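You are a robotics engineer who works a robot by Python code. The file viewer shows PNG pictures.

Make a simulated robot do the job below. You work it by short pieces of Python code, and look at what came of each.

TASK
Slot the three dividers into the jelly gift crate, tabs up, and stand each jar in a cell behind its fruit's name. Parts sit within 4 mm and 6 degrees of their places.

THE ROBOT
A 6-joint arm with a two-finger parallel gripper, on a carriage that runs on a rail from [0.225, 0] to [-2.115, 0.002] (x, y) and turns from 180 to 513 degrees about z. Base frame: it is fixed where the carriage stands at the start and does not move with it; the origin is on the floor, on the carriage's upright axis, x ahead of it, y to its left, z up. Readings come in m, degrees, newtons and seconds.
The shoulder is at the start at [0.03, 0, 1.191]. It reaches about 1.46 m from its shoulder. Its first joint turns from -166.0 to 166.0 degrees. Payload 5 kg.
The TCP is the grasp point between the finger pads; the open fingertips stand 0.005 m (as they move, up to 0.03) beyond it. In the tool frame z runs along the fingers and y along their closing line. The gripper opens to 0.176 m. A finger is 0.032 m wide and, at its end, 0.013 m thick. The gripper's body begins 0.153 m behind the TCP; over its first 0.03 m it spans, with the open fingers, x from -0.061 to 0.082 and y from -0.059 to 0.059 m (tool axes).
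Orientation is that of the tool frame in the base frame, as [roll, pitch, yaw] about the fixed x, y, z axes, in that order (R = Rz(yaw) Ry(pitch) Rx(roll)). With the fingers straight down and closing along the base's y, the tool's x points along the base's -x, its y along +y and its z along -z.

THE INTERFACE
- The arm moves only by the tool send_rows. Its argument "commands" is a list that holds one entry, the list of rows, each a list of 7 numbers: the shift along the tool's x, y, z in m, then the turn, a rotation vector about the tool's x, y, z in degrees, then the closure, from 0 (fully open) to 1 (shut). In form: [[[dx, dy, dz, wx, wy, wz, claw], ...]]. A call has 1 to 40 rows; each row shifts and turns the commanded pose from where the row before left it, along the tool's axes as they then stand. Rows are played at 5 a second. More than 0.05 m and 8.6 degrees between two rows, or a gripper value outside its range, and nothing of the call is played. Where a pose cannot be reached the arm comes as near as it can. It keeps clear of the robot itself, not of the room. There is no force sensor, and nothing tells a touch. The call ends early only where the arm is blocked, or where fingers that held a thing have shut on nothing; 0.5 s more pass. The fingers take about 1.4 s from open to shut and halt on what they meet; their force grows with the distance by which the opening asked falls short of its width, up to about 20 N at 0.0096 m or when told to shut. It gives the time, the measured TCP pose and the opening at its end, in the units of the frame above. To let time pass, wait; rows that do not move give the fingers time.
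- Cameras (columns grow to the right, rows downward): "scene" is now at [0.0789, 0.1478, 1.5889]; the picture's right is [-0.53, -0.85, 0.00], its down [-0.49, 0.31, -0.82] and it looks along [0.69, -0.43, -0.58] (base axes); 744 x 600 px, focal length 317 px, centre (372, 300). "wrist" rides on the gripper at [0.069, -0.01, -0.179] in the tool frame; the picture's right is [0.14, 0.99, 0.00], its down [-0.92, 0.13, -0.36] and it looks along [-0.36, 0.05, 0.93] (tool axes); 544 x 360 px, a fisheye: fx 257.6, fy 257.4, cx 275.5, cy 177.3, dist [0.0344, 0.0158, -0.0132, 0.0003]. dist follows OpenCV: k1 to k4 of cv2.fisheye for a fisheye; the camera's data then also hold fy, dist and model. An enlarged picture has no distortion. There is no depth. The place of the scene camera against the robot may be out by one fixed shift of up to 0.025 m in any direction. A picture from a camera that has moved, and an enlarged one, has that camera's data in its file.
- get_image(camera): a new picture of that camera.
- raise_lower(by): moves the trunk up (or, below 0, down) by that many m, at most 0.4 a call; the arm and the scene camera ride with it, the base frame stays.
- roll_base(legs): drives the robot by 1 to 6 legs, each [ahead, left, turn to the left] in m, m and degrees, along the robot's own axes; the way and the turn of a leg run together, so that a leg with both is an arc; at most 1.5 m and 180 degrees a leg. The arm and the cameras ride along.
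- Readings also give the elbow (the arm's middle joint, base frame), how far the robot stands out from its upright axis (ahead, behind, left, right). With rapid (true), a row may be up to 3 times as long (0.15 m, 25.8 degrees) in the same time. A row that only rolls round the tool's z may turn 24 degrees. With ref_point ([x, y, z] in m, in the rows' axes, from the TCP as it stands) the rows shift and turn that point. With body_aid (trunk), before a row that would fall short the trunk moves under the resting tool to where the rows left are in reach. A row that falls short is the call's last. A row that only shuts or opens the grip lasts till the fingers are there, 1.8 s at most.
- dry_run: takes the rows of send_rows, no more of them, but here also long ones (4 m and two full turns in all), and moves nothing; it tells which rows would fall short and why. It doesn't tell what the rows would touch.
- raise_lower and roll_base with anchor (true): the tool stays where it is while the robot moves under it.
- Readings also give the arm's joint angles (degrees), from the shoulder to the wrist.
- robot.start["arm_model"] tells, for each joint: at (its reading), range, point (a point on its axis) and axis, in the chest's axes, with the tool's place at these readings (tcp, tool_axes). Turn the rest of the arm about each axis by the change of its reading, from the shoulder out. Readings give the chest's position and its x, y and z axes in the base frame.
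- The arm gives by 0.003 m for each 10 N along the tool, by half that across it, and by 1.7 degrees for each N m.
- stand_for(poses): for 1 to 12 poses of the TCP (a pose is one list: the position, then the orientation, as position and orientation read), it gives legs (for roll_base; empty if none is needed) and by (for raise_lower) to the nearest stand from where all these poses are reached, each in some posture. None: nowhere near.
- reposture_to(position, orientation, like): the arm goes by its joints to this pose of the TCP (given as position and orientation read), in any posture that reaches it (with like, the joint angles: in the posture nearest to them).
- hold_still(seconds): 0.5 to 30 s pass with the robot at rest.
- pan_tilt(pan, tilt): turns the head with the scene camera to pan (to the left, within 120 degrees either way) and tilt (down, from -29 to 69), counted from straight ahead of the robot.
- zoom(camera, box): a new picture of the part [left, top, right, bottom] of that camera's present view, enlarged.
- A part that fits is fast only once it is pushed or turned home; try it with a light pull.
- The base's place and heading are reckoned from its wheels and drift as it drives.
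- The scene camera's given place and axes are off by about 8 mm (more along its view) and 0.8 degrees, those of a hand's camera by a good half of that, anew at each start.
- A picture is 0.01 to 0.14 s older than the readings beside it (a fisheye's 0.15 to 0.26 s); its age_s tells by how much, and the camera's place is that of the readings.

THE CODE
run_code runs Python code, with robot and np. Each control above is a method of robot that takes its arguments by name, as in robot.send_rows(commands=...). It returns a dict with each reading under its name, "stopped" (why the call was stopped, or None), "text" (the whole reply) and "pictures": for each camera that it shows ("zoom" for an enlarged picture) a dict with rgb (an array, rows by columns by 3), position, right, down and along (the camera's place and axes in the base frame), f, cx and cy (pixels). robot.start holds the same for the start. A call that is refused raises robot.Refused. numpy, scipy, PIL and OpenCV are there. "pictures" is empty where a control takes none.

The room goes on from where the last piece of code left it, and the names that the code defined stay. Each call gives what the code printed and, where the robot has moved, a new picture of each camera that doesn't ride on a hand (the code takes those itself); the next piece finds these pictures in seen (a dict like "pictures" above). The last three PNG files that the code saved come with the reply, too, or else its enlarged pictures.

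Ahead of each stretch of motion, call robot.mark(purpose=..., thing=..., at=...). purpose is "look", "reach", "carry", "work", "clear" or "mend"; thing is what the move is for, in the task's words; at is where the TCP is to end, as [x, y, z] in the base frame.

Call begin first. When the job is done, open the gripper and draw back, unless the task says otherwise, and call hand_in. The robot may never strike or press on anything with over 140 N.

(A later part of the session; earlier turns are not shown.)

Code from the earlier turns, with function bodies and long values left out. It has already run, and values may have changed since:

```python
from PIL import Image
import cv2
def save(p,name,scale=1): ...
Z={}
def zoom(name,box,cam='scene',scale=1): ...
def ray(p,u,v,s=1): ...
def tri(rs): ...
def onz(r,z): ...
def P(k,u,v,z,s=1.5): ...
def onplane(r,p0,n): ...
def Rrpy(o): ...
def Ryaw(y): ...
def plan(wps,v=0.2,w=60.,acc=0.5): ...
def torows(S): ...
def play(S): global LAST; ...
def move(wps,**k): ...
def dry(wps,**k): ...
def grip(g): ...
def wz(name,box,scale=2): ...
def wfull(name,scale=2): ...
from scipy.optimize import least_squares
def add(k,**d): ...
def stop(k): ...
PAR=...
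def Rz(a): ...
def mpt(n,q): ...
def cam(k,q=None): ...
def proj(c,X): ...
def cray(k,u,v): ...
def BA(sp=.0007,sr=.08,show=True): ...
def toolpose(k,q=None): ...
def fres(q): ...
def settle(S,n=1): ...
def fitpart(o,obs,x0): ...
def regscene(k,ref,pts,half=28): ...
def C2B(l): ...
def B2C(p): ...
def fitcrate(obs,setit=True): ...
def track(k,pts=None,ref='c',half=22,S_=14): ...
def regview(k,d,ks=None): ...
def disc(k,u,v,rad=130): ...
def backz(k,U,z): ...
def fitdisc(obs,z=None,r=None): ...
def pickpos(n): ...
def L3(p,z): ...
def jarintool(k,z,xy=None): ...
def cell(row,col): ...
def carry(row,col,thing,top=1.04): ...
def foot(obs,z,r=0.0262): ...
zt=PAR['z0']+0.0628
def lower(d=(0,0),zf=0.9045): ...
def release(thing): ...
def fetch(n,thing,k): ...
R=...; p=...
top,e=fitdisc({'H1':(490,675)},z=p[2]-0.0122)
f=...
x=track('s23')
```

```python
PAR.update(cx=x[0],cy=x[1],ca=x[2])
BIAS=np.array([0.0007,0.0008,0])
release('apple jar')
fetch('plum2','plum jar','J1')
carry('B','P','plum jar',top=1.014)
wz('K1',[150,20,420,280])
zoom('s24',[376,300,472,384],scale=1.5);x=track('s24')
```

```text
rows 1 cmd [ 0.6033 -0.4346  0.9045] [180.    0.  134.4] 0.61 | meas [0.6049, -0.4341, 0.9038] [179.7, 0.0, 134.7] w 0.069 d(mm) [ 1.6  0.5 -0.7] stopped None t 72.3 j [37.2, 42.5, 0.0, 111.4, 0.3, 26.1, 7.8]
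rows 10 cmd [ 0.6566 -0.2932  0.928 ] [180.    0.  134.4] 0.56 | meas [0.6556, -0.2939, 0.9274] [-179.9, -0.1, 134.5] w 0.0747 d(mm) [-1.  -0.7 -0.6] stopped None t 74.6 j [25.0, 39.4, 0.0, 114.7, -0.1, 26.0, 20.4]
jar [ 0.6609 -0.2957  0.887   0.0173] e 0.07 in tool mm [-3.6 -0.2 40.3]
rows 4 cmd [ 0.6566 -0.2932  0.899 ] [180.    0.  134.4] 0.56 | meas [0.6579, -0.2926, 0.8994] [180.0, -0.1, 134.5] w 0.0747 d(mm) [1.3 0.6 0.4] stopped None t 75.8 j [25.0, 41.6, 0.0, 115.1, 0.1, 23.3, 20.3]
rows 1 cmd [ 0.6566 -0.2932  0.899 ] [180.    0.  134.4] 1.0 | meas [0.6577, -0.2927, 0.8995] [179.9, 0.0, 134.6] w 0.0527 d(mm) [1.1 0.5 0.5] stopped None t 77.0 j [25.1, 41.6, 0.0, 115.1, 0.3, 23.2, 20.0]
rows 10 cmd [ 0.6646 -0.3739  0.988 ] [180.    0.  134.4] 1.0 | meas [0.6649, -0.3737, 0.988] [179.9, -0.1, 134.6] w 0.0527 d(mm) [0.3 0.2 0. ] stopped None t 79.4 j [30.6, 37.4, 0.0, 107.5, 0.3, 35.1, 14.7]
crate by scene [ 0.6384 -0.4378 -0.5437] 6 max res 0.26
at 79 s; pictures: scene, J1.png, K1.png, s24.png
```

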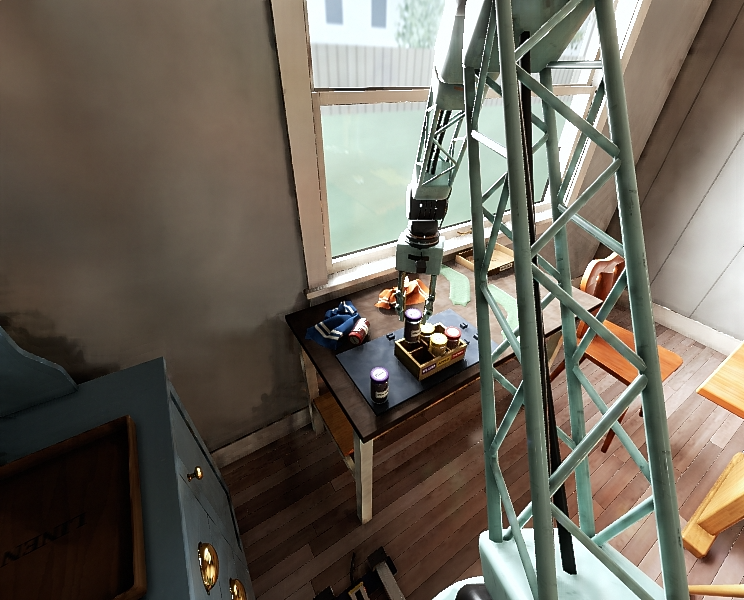

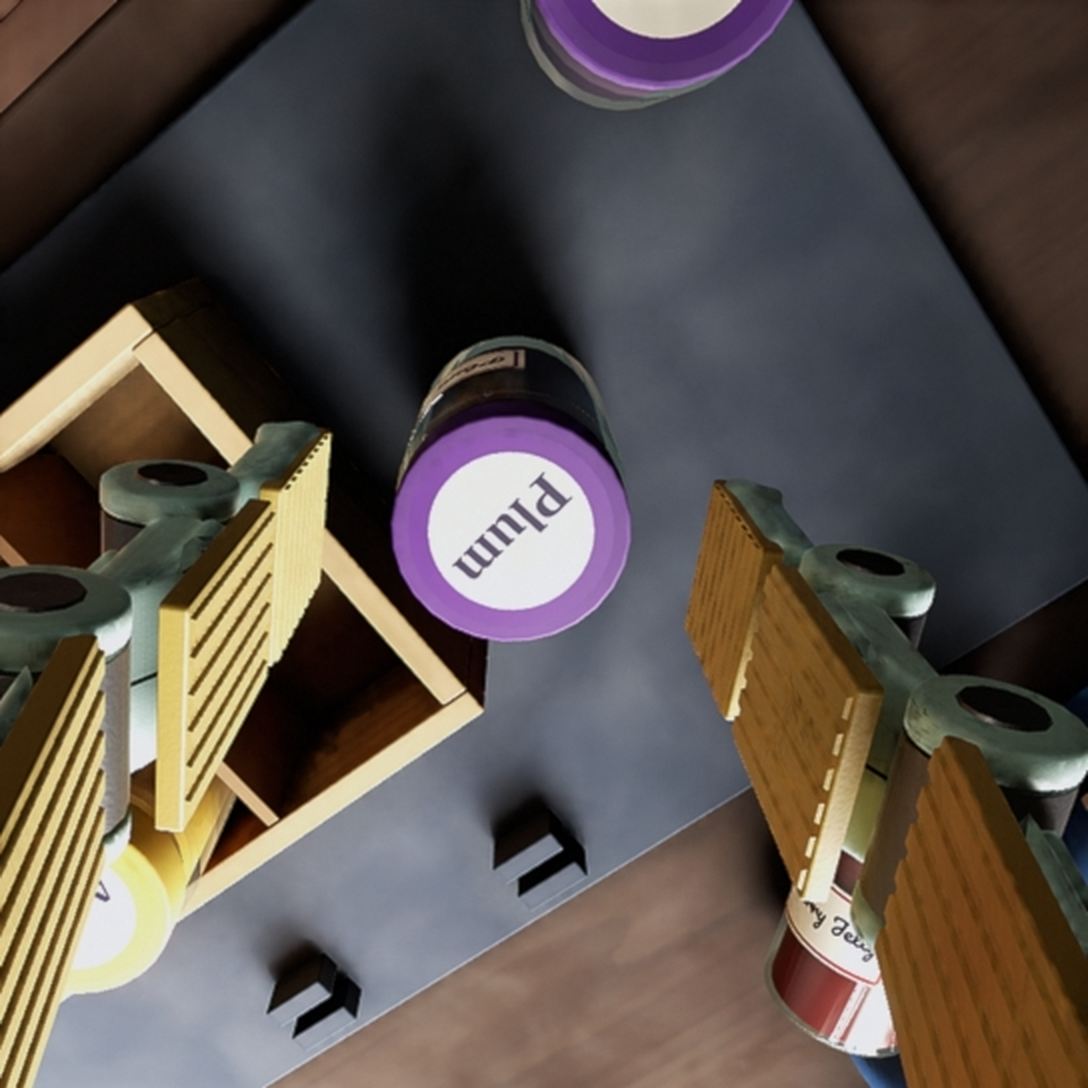

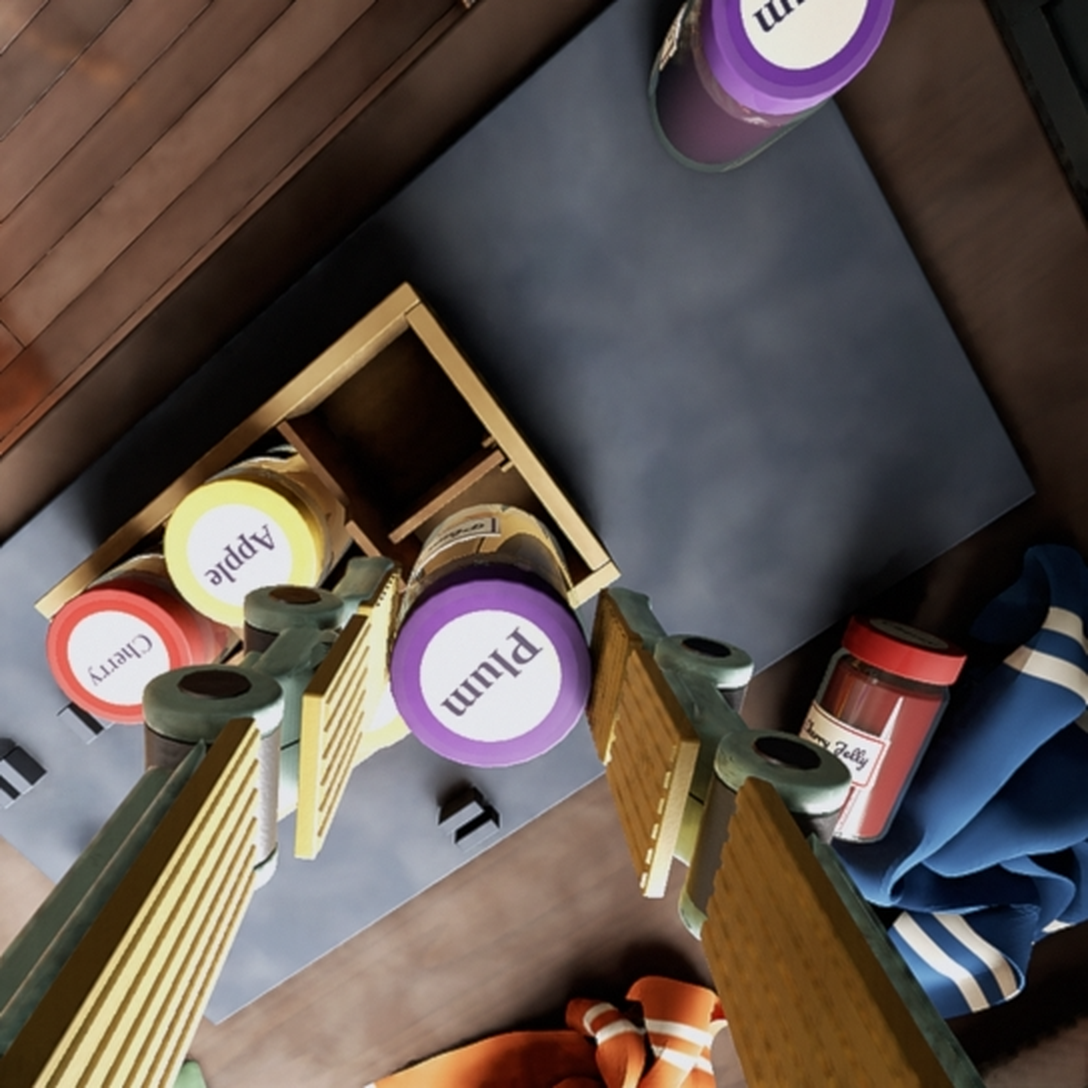

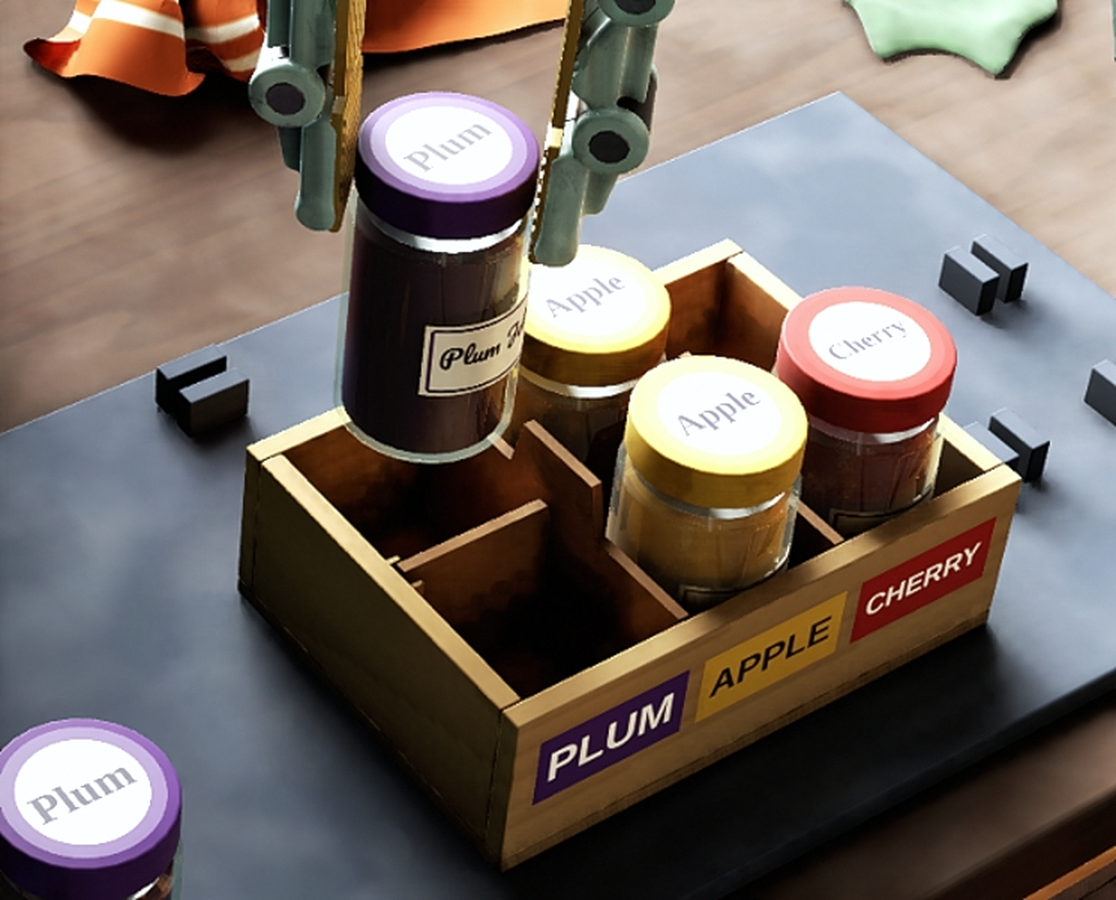

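```python
PAR.update(cx=0.6386,cy=-0.438,ca=-0.51)
p,R=regview('K1',{'K1':dict(c_o_FP=(407,281),c_o_BP=(621,576),c_o_FC=(34,605),c_i_FP=(406,316),c_i_BP=(595,572))})
top,e=fitdisc({'K1':(490,675),'s24':(449,144)});print(top,e,'in tool',R.T@(top[:3]-p),'vs cell mm',(top[:3]-cell('B','P'))*1000)
f=foot({'K1':[(495,503),(465,508),(440,524),(530,515),(555,540)],'s24':[(432,464),(395,458),(355,435),(475,454),(333,395)]},top[2]-0.099);print((f-cell('B','P'))*1000)
d=(cell('B','P')-(f+top[:3])/2)[:2];print(d)
if e<0.6 and np.abs(d).max()<0.002:
    r=lower(d)
    wz('M1',[150,20,420,280])
    zoom('s25',[376,300,472,384],scale=1.5);x=track('s25')
```

```text
view [ 0.0005 -0.0001 -0.0006  0.0001 -0.0166  0.0426] res [ 0.8  1.   0.5 -0.8  0.6  0.7 -1.1 -0.5 -0.6 -0.3] 
 tcp [ 0.6658 -0.3735  0.9867] -cmd mm [ 1.2  0.3 -1.3] [179.9006  -0.1667 134.6121]
[ 0.6693 -0.3772  0.9764  0.0175] 0.1354191288684453 in tool [-0.0051 -0.0001  0.0103] vs cell mm [ -0.2521   0.1367 189.3859]
foot [ 0.6693 -0.3777] [ 0.8  0.6  0.5  0.3  0.3 -0.3 -0.6 -0.9 -0.8  0.5]
[-0.2551 -0.3488 90.3859]
[0.0003 0.0001]
rows 11 cmd [ 0.6649 -0.3738  0.9045] [180.    0.  134.4] 1.0 | meas [0.6649, -0.3736, 0.9069] [179.9, -0.1, 134.6] w 0.0527 d(mm) [0.  0.2 2.4] stopped None t 81.8 j [30.5, 43.3, 0.0, 108.9, 0.3, 27.8, 14.6]
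crate by scene [ 0.6385 -0.438  -0.5184] 6 max res 0.32
at 82 s; pictures: scene, M1.png, s25.png
```

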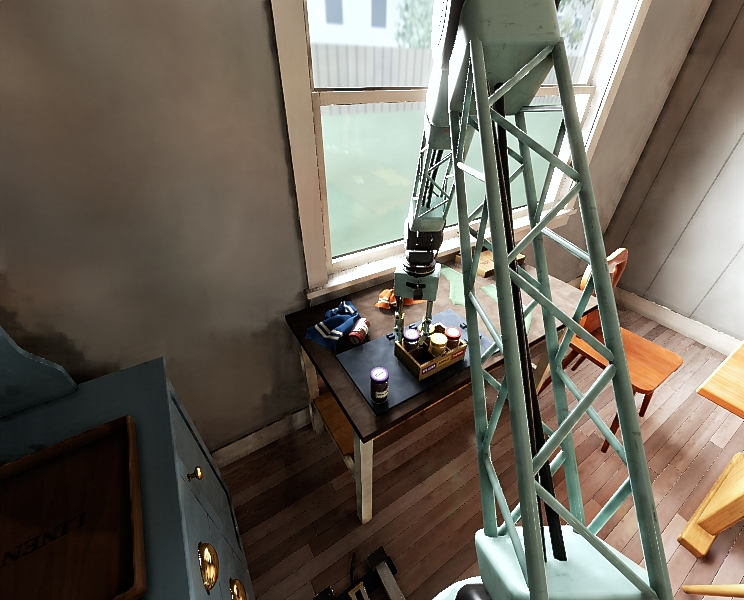

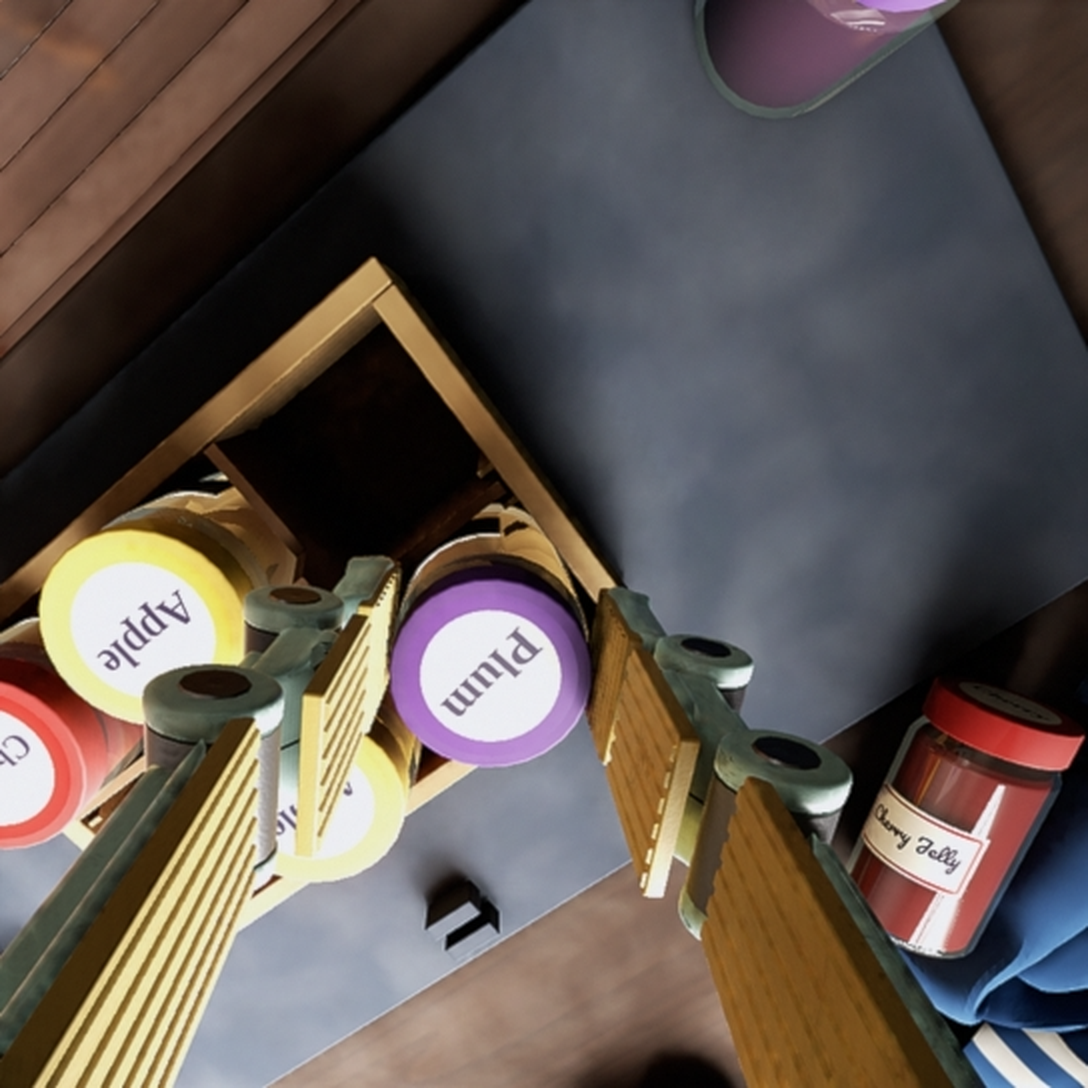

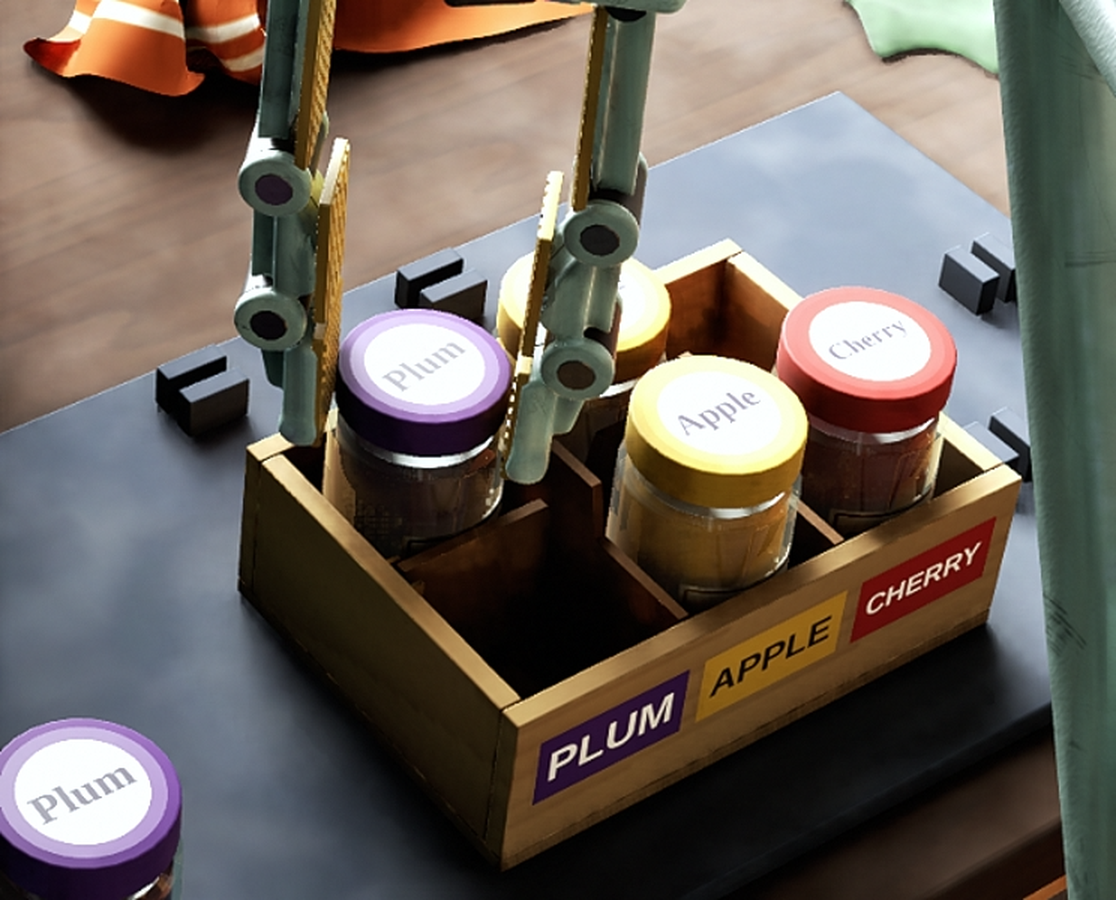

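```python
wz('M2',[340,140,470,270])
release('plum jar')
fetch('plum1','plum jar','N1')
carry('F','P','plum jar',top=1.024)
wz('O1',[150,20,420,280])
zoom('s26',[376,300,472,384],scale=1.5);x=track('s26')
zoom('s27',[316,296,390,356],scale=1.5)
```

```text
rows 1 cmd [ 0.6649 -0.3738  0.9045] [180.    0.  134.4] 0.61 | meas [0.6653, -0.3733, 0.9037] [179.9, 0.0, 134.6] w 0.0683 d(mm) [ 0.4  0.5 -0.8] stopped None t 82.6 j [30.5, 43.3, 0.0, 108.9, 0.3, 27.7, 14.7]
rows 11 cmd [ 0.5853 -0.2006  0.928 ] [180.    0.  134.4] 0.56 | meas [0.5848, -0.1999, 0.9283] [-179.9, 0.0, 134.5] w 0.0764 d(mm) [-0.5  0.7  0.3] stopped None t 85.3 j [19.8, 35.0, 0.0, 128.1, 0.0, 17.0, 25.7]
jar [ 0.5875 -0.2053  0.887   0.0176] e 0.06 in tool mm [-6.2 -0.9 41.6]
rows 4 cmd [ 0.5853 -0.2006  0.899 ] [180.    0.  134.4] 0.56 | meas [0.5851, -0.1993, 0.8996] [-179.9, -0.1, 134.5] w 0.0764 d(mm) [-0.2  1.3  0.6] stopped None t 86.3 j [19.7, 37.7, 0.0, 128.3, 0.0, 14.1, 25.7]
rows 1 cmd [ 0.5853 -0.2006  0.899 ] [180.    0.  134.4] 1.0 | meas [0.5857, -0.1991, 0.8995] [180.0, 0.0, 134.5] w 0.0536 d(mm) [0.4 1.5 0.5] stopped None t 87.6 j [19.8, 37.6, 0.0, 128.3, 0.3, 14.0, 25.3]
rows 14 cmd [ 0.6038 -0.3733  0.988 ] [180.    0.  134.4] 1.0 | meas [0.6031, -0.3723, 0.9878] [-179.9, 0.0, 134.5] w 0.0536 d(mm) [-0.7  1.  -0.2] stopped None t 90.7 j [33.0, 34.4, 0.0, 114.7, 0.0, 30.9, 12.4]
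crate by scene [ 0.6385 -0.4381 -0.5194] 6 max res 0.27
at 91 s; pictures: scene, O1.png, s26.png, s27.png
```

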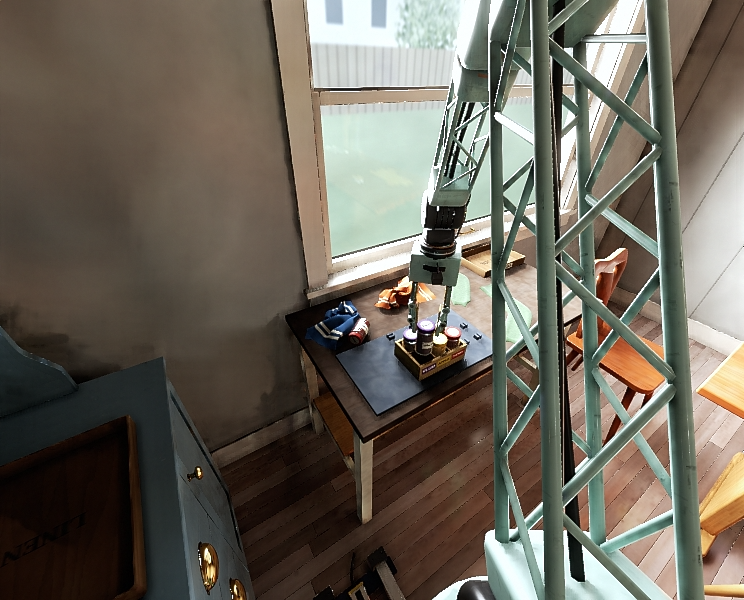

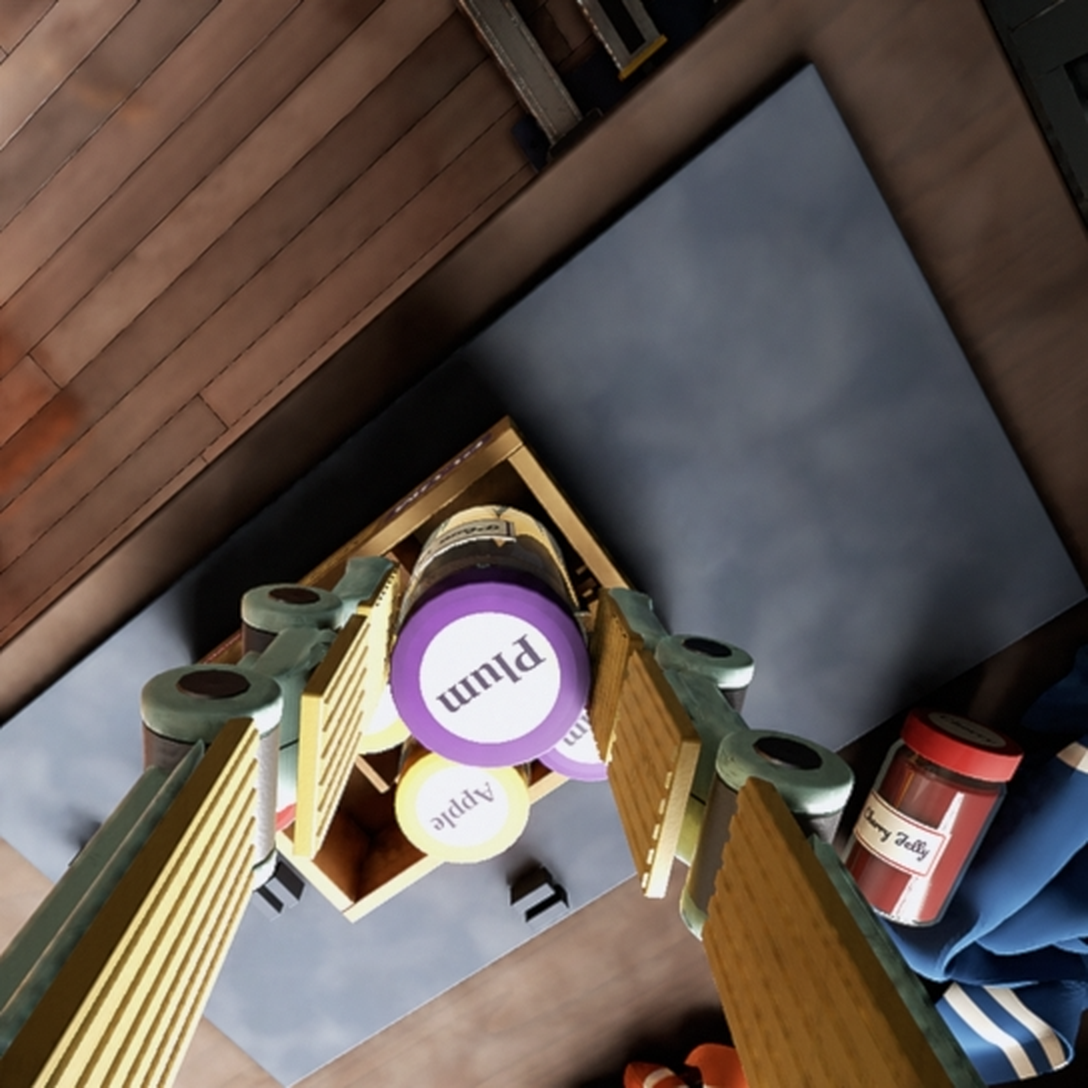

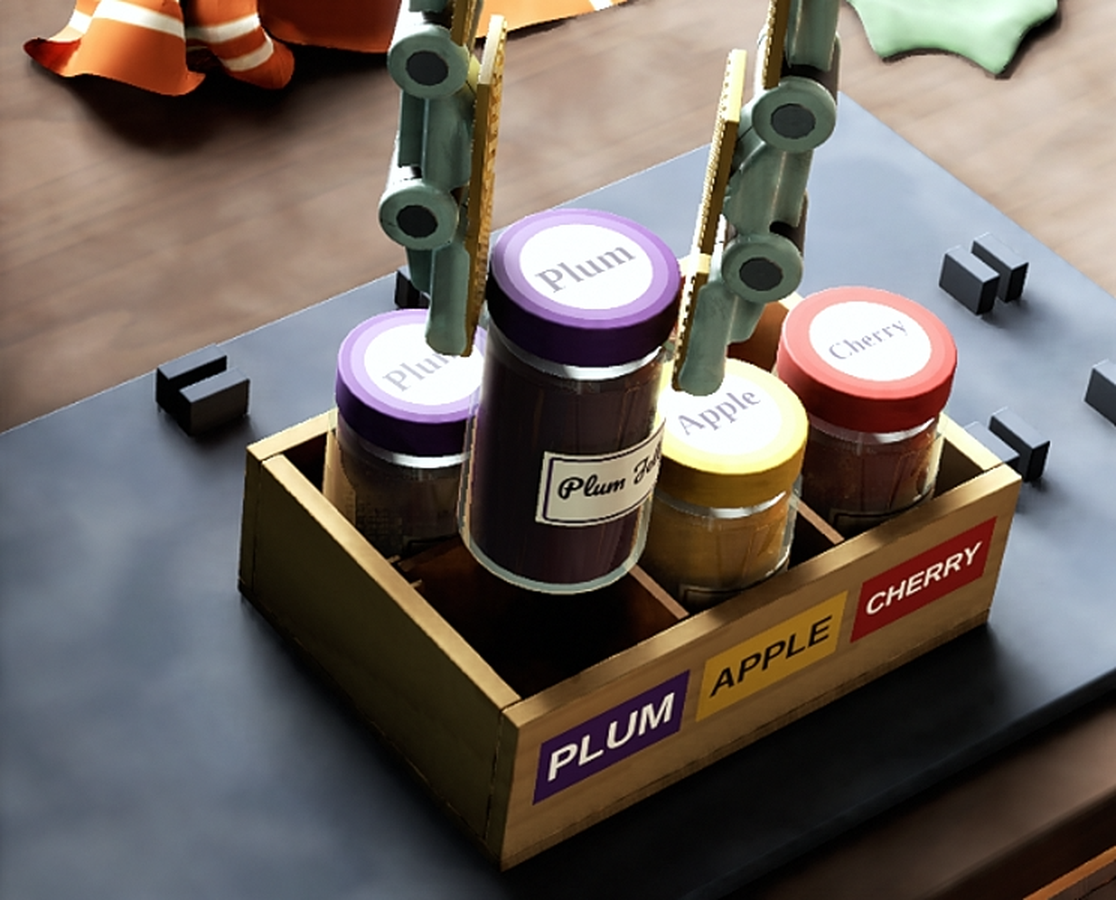

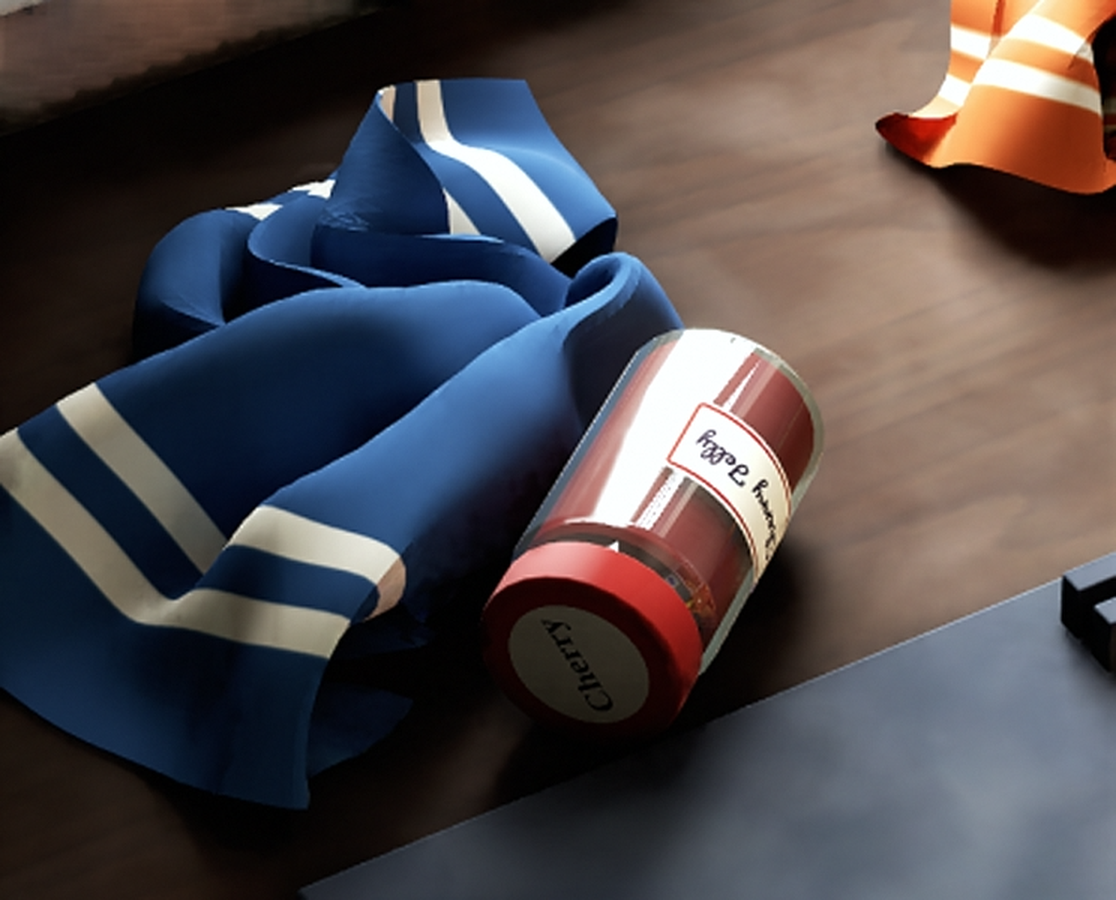

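```python
p,R=regview('O1',{'O1':dict(c_o_FP=(514,427),c_o_BC=(352,922),c_i_FP=(509,459),c_i_BC=(356,904))})
top,e=fitdisc({'O1':(490,677),'s26':(586,266)});print(top,e,'in tool',R.T@(top[:3]-p),'vs cell mm',(top[:3]-cell('F','P'))*1000)
f=foot({'O1':[(495,504),(465,510),(440,526),(530,516),(555,541)],'s26':[(555,595),(515,587),(478,563),(600,586),(456,515)]},top[2]-0.099);print((f-cell('F','P'))*1000)
d=(cell('F','P')-(f+top[:3])/2)[:2];print(d)
if e<0.6 and np.abs(d).max()<0.002:
    r=lower(d)
    wz('P1',[150,20,420,280])
    wz('P2',[310,160,440,290])
    zoom('s28',[376,300,472,384],scale=1.5);x=track('s28')
```

```text
view [ 0.0004 -0.0012  0.0003 -0.052  -0.0184  0.009 ] res [-0.8  1.3  1.3  0.8  0.2 -1.  -1.1 -0.3] 
 tcp [ 0.6037 -0.3724  0.9868] -cmd mm [-0.1  0.9 -1.2] [179.9479  -0.0801 134.4944]
[ 0.6079 -0.3766  0.9758  0.0174] 0.19725211299640202 in tool [-0.0059  0.      0.011 ] vs cell mm [ -0.8658   0.1825 188.7979]
foot [ 0.6081 -0.3766] [ 0.8  0.7  0.8  0.  -0.2 -0.4 -0.2 -0.4 -1.3  0.7]
[-0.6113  0.2228 89.7979]
[ 0.0007 -0.0002]
rows 11 cmd [ 0.6046 -0.3735  0.9045] [180.    0.  134.4] 1.0 | meas [0.6033, -0.3726, 0.9057] [180.0, 0.0, 134.5] w 0.0536 d(mm) [-1.3  0.9  1.2] stopped None t 92.9 j [33.0, 40.8, 0.0, 116.1, 0.1, 23.1, 12.4]
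crate by scene [ 0.6384 -0.4379 -0.5152] 6 max res 0.47
at 93 s; pictures: scene, P1.png, P2.png, s28.png
```

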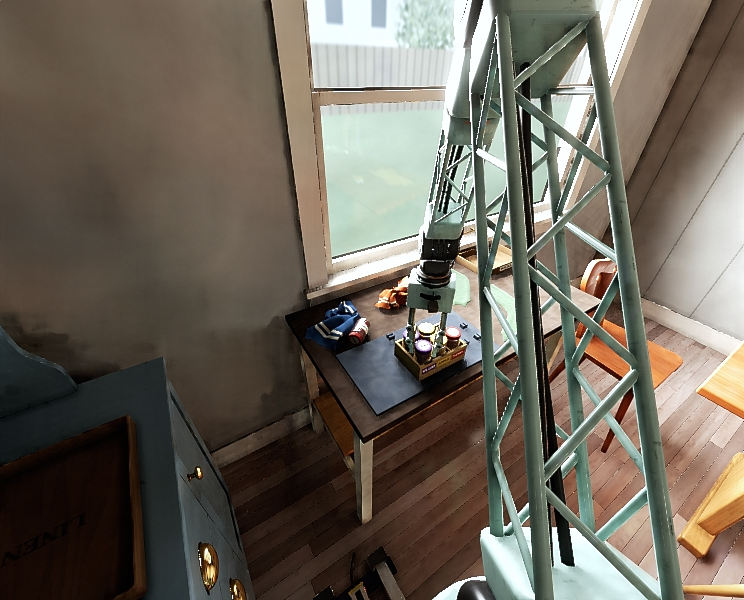

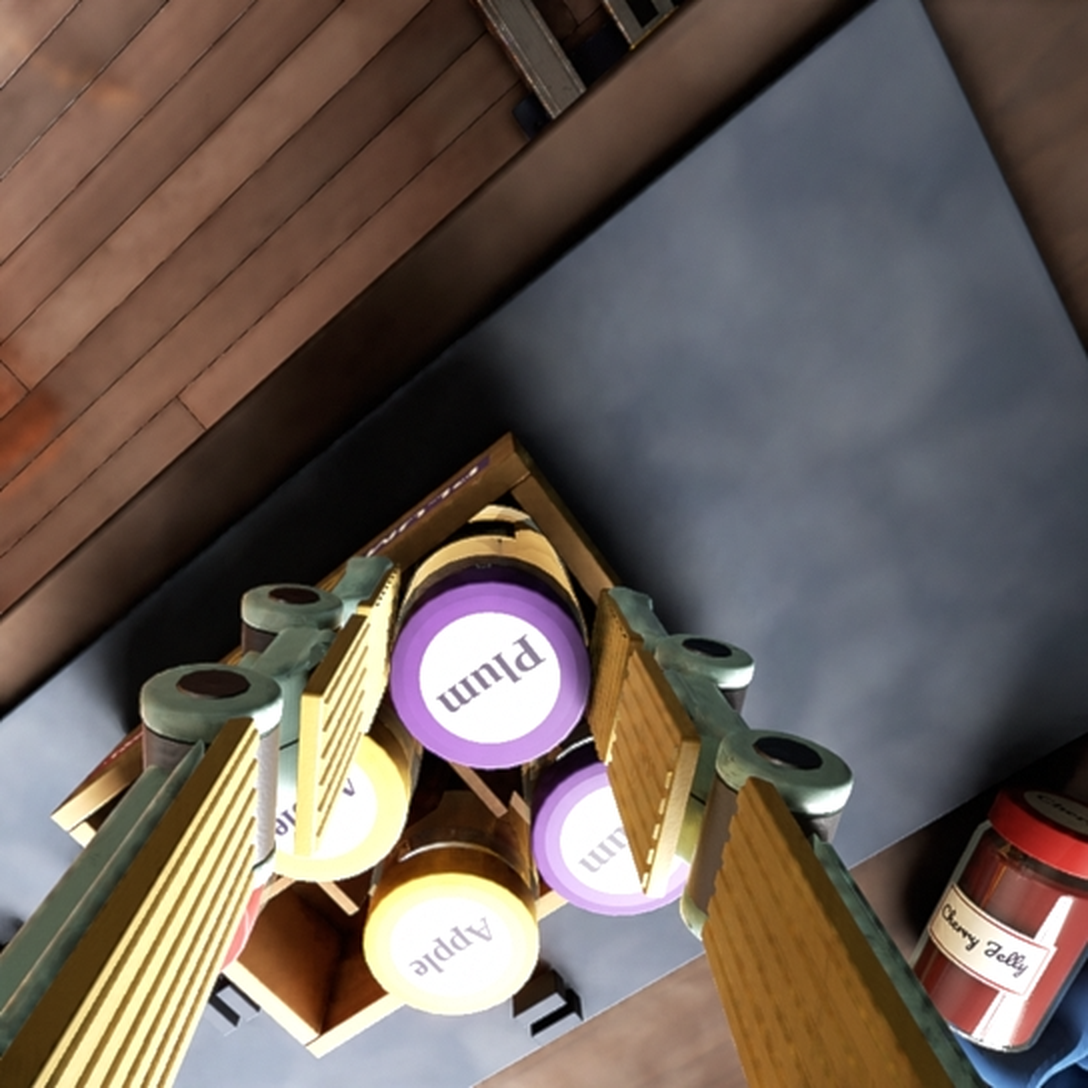

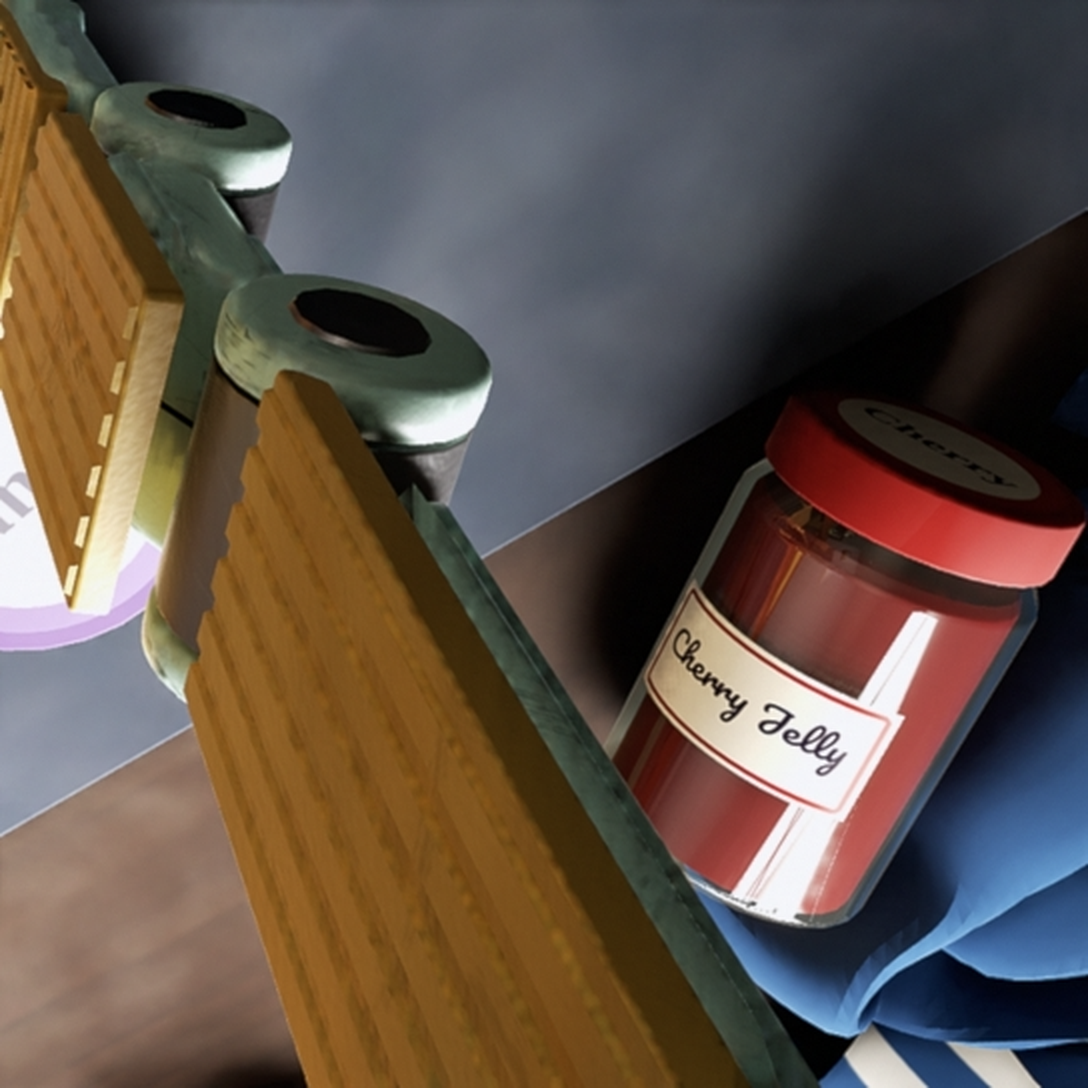

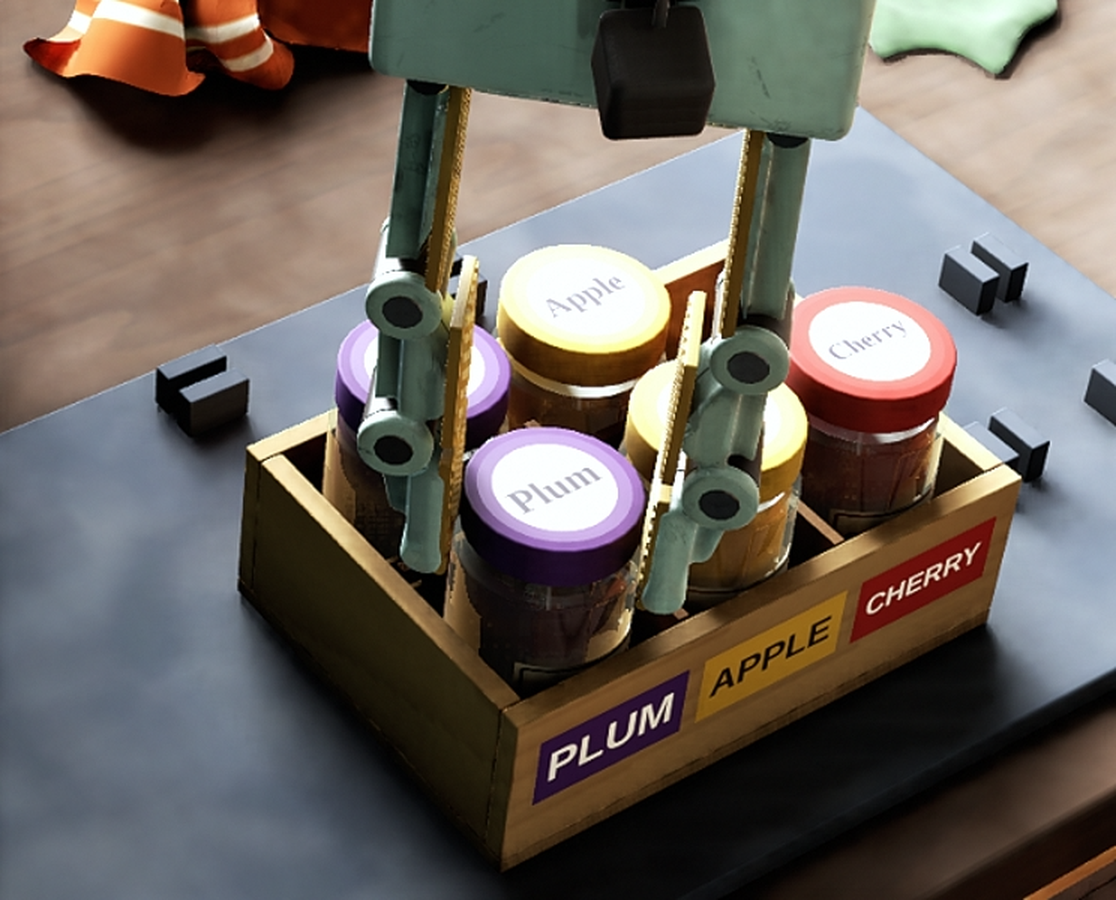

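```python
def fitjar(cen,sil,x0,r=0.0263):
    def res(x):
        a=np.array([np.cos(x[4])*np.cos(x[3]),np.cos(x[4])*np.sin(x[3]),np.sin(x[4])]);o=[]
        for k,q in cen.items():
            c,d=cray(k,*q);o+=list(np.cross(x[:3]-c,d)*1000)
        for k,qs in sil.items():
            for q in qs:
                c,d=cray(k,*q);n=np.cross(d,a);o.append((abs((x[:3]-c)@n)/np.linalg.norm(n)-r)*1000)
        return np.array(o)
    s=least_squares(res,x0,x_scale='jac');x=s.x
    print('lid top',x[:3],'az,el',np.degrees(x[3:]),np.round(s.fun,1))
    return x[:3],np.array([np.cos(x[4])*np.cos(x[3]),np.cos(x[4])*np.sin(x[3]),np.sin(x[4])])
LT,AX=fitjar({'s27':(579,664),'D1':(520,701),'P2':(938,449),'M1':(1012,704)},{'s27':[(515,550),(632,357),(702,675),(820,455)],'D1':[(419,745),(378,935),(585,790),(527,965)],'P2':[(1035,625),(862,905),(742,475),(612,735)]},[.82,-.25,.8,2.4,0])
TV=np.cross(AX,[0,0,1]);TV/=np.linalg.norm(TV);print('axis',AX,'side',TV)
JF=lambda X:np.round(np.array([(X-LT)@AX,(X-LT)@TV,(X-LT)[2]])*1000,1)
for nm,o in [('stripe corner',[('s27',404,566),('D1',664,760),('z1',724,383)]),('stripe 2',[('s27',352,620),('z1',761,300)]),('stripe3',[('s27',328,658),('z1',779,263)]),('roll end',[('s27',625,256),('D1',565,1078),('z1',545,783)])]:
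    X,e=tri([cray(*q) for q in o]);print(nm,X,JF(X),e)
print('mat edge',[JF(onz(cray('s27',*q),PAR['z0'])) for q in [(300,890),(600,768),(750,706),(1000,603)]])
def ortho(k,z,c,half=0.11,N=550):
    g=np.linspace(half,-half,N);A,T=np.meshgrid(-g,g,indexing='ij');a=AX.copy();a[2]=0
    X=c+A.reshape(-1,1)*a+T.reshape(-1,1)*TV;X[:,2]=z
    cc=cam(k);cc['s']=1;U=proj(cc,X).reshape(N,N,2).astype(np.float32)
    im=cv2.remap(np.asarray(Z[k]['rgb']).astype(np.uint8),U[...,0],U[...,1],cv2.INTER_CUBIC)
    im=(255*(im/255.)**0.55).astype(np.uint8)
    for t in np.arange(-0.1,0.101,0.02):
        i=int((t+half)/2/half*N);im[i,::4]=255;im[::4,i]=255
    return im
c=LT-AX*0.04
Image.fromarray(np.vstack([np.hstack([ortho(k,LT[2],c) for k in ks]) for ks in (['D1','s27'],['z1','M2'])])).save('ortho.png')
for k in ['D1','s27']:
    im=(255*(np.asarray(Z[k]['rgb'])/255.)**0.5).astype(np.uint8);save({'rgb':im},k+'g.png',2 if k=='D1' else 1.5)
```

```text
lid top [ 0.8227 -0.2536  0.8054] az,el [128.6857  -0.3021] [ 0.5 -0.5  0.7 -0.5  0.2 -0.3  0.3  0.5  0.5 -0.5 -0.1 -0.4  1.3  1.5
 -0.8 -1.3  1.1 -0.1 -0.2 -1.9 -0.  -0.6  1.   0.6]
axis [-0.625   0.7806 -0.0053] side [ 0.7806  0.625  -0.    ]
stripe corner [ 0.8575 -0.2258  0.824 ] [-0.1 44.5 18.6] [0.0009, 0.0017, 0.0021]
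stripe 2 [ 0.8477 -0.2071  0.8221] [20.6 48.6 16.7] [0.0002, 0.0002]
stripe3 [ 0.8447 -0.1987  0.8169] [29.  51.5 11.5] [0.0002, 0.0002]
roll end [ 0.9432 -0.3307  0.8143] [-135.5   45.9    8.9] [0.003, 0.0026, 0.0012]
mat edge [array([ 72.6,  40.4, -18.4]), array([ 13.1,  -8.9, -18.4]), array([-18.4, -34.6, -18.4]), array([-73. , -79.3, -18.4])]
at 93 s; pictures: ortho.png, D1g.png, s27g.png
```

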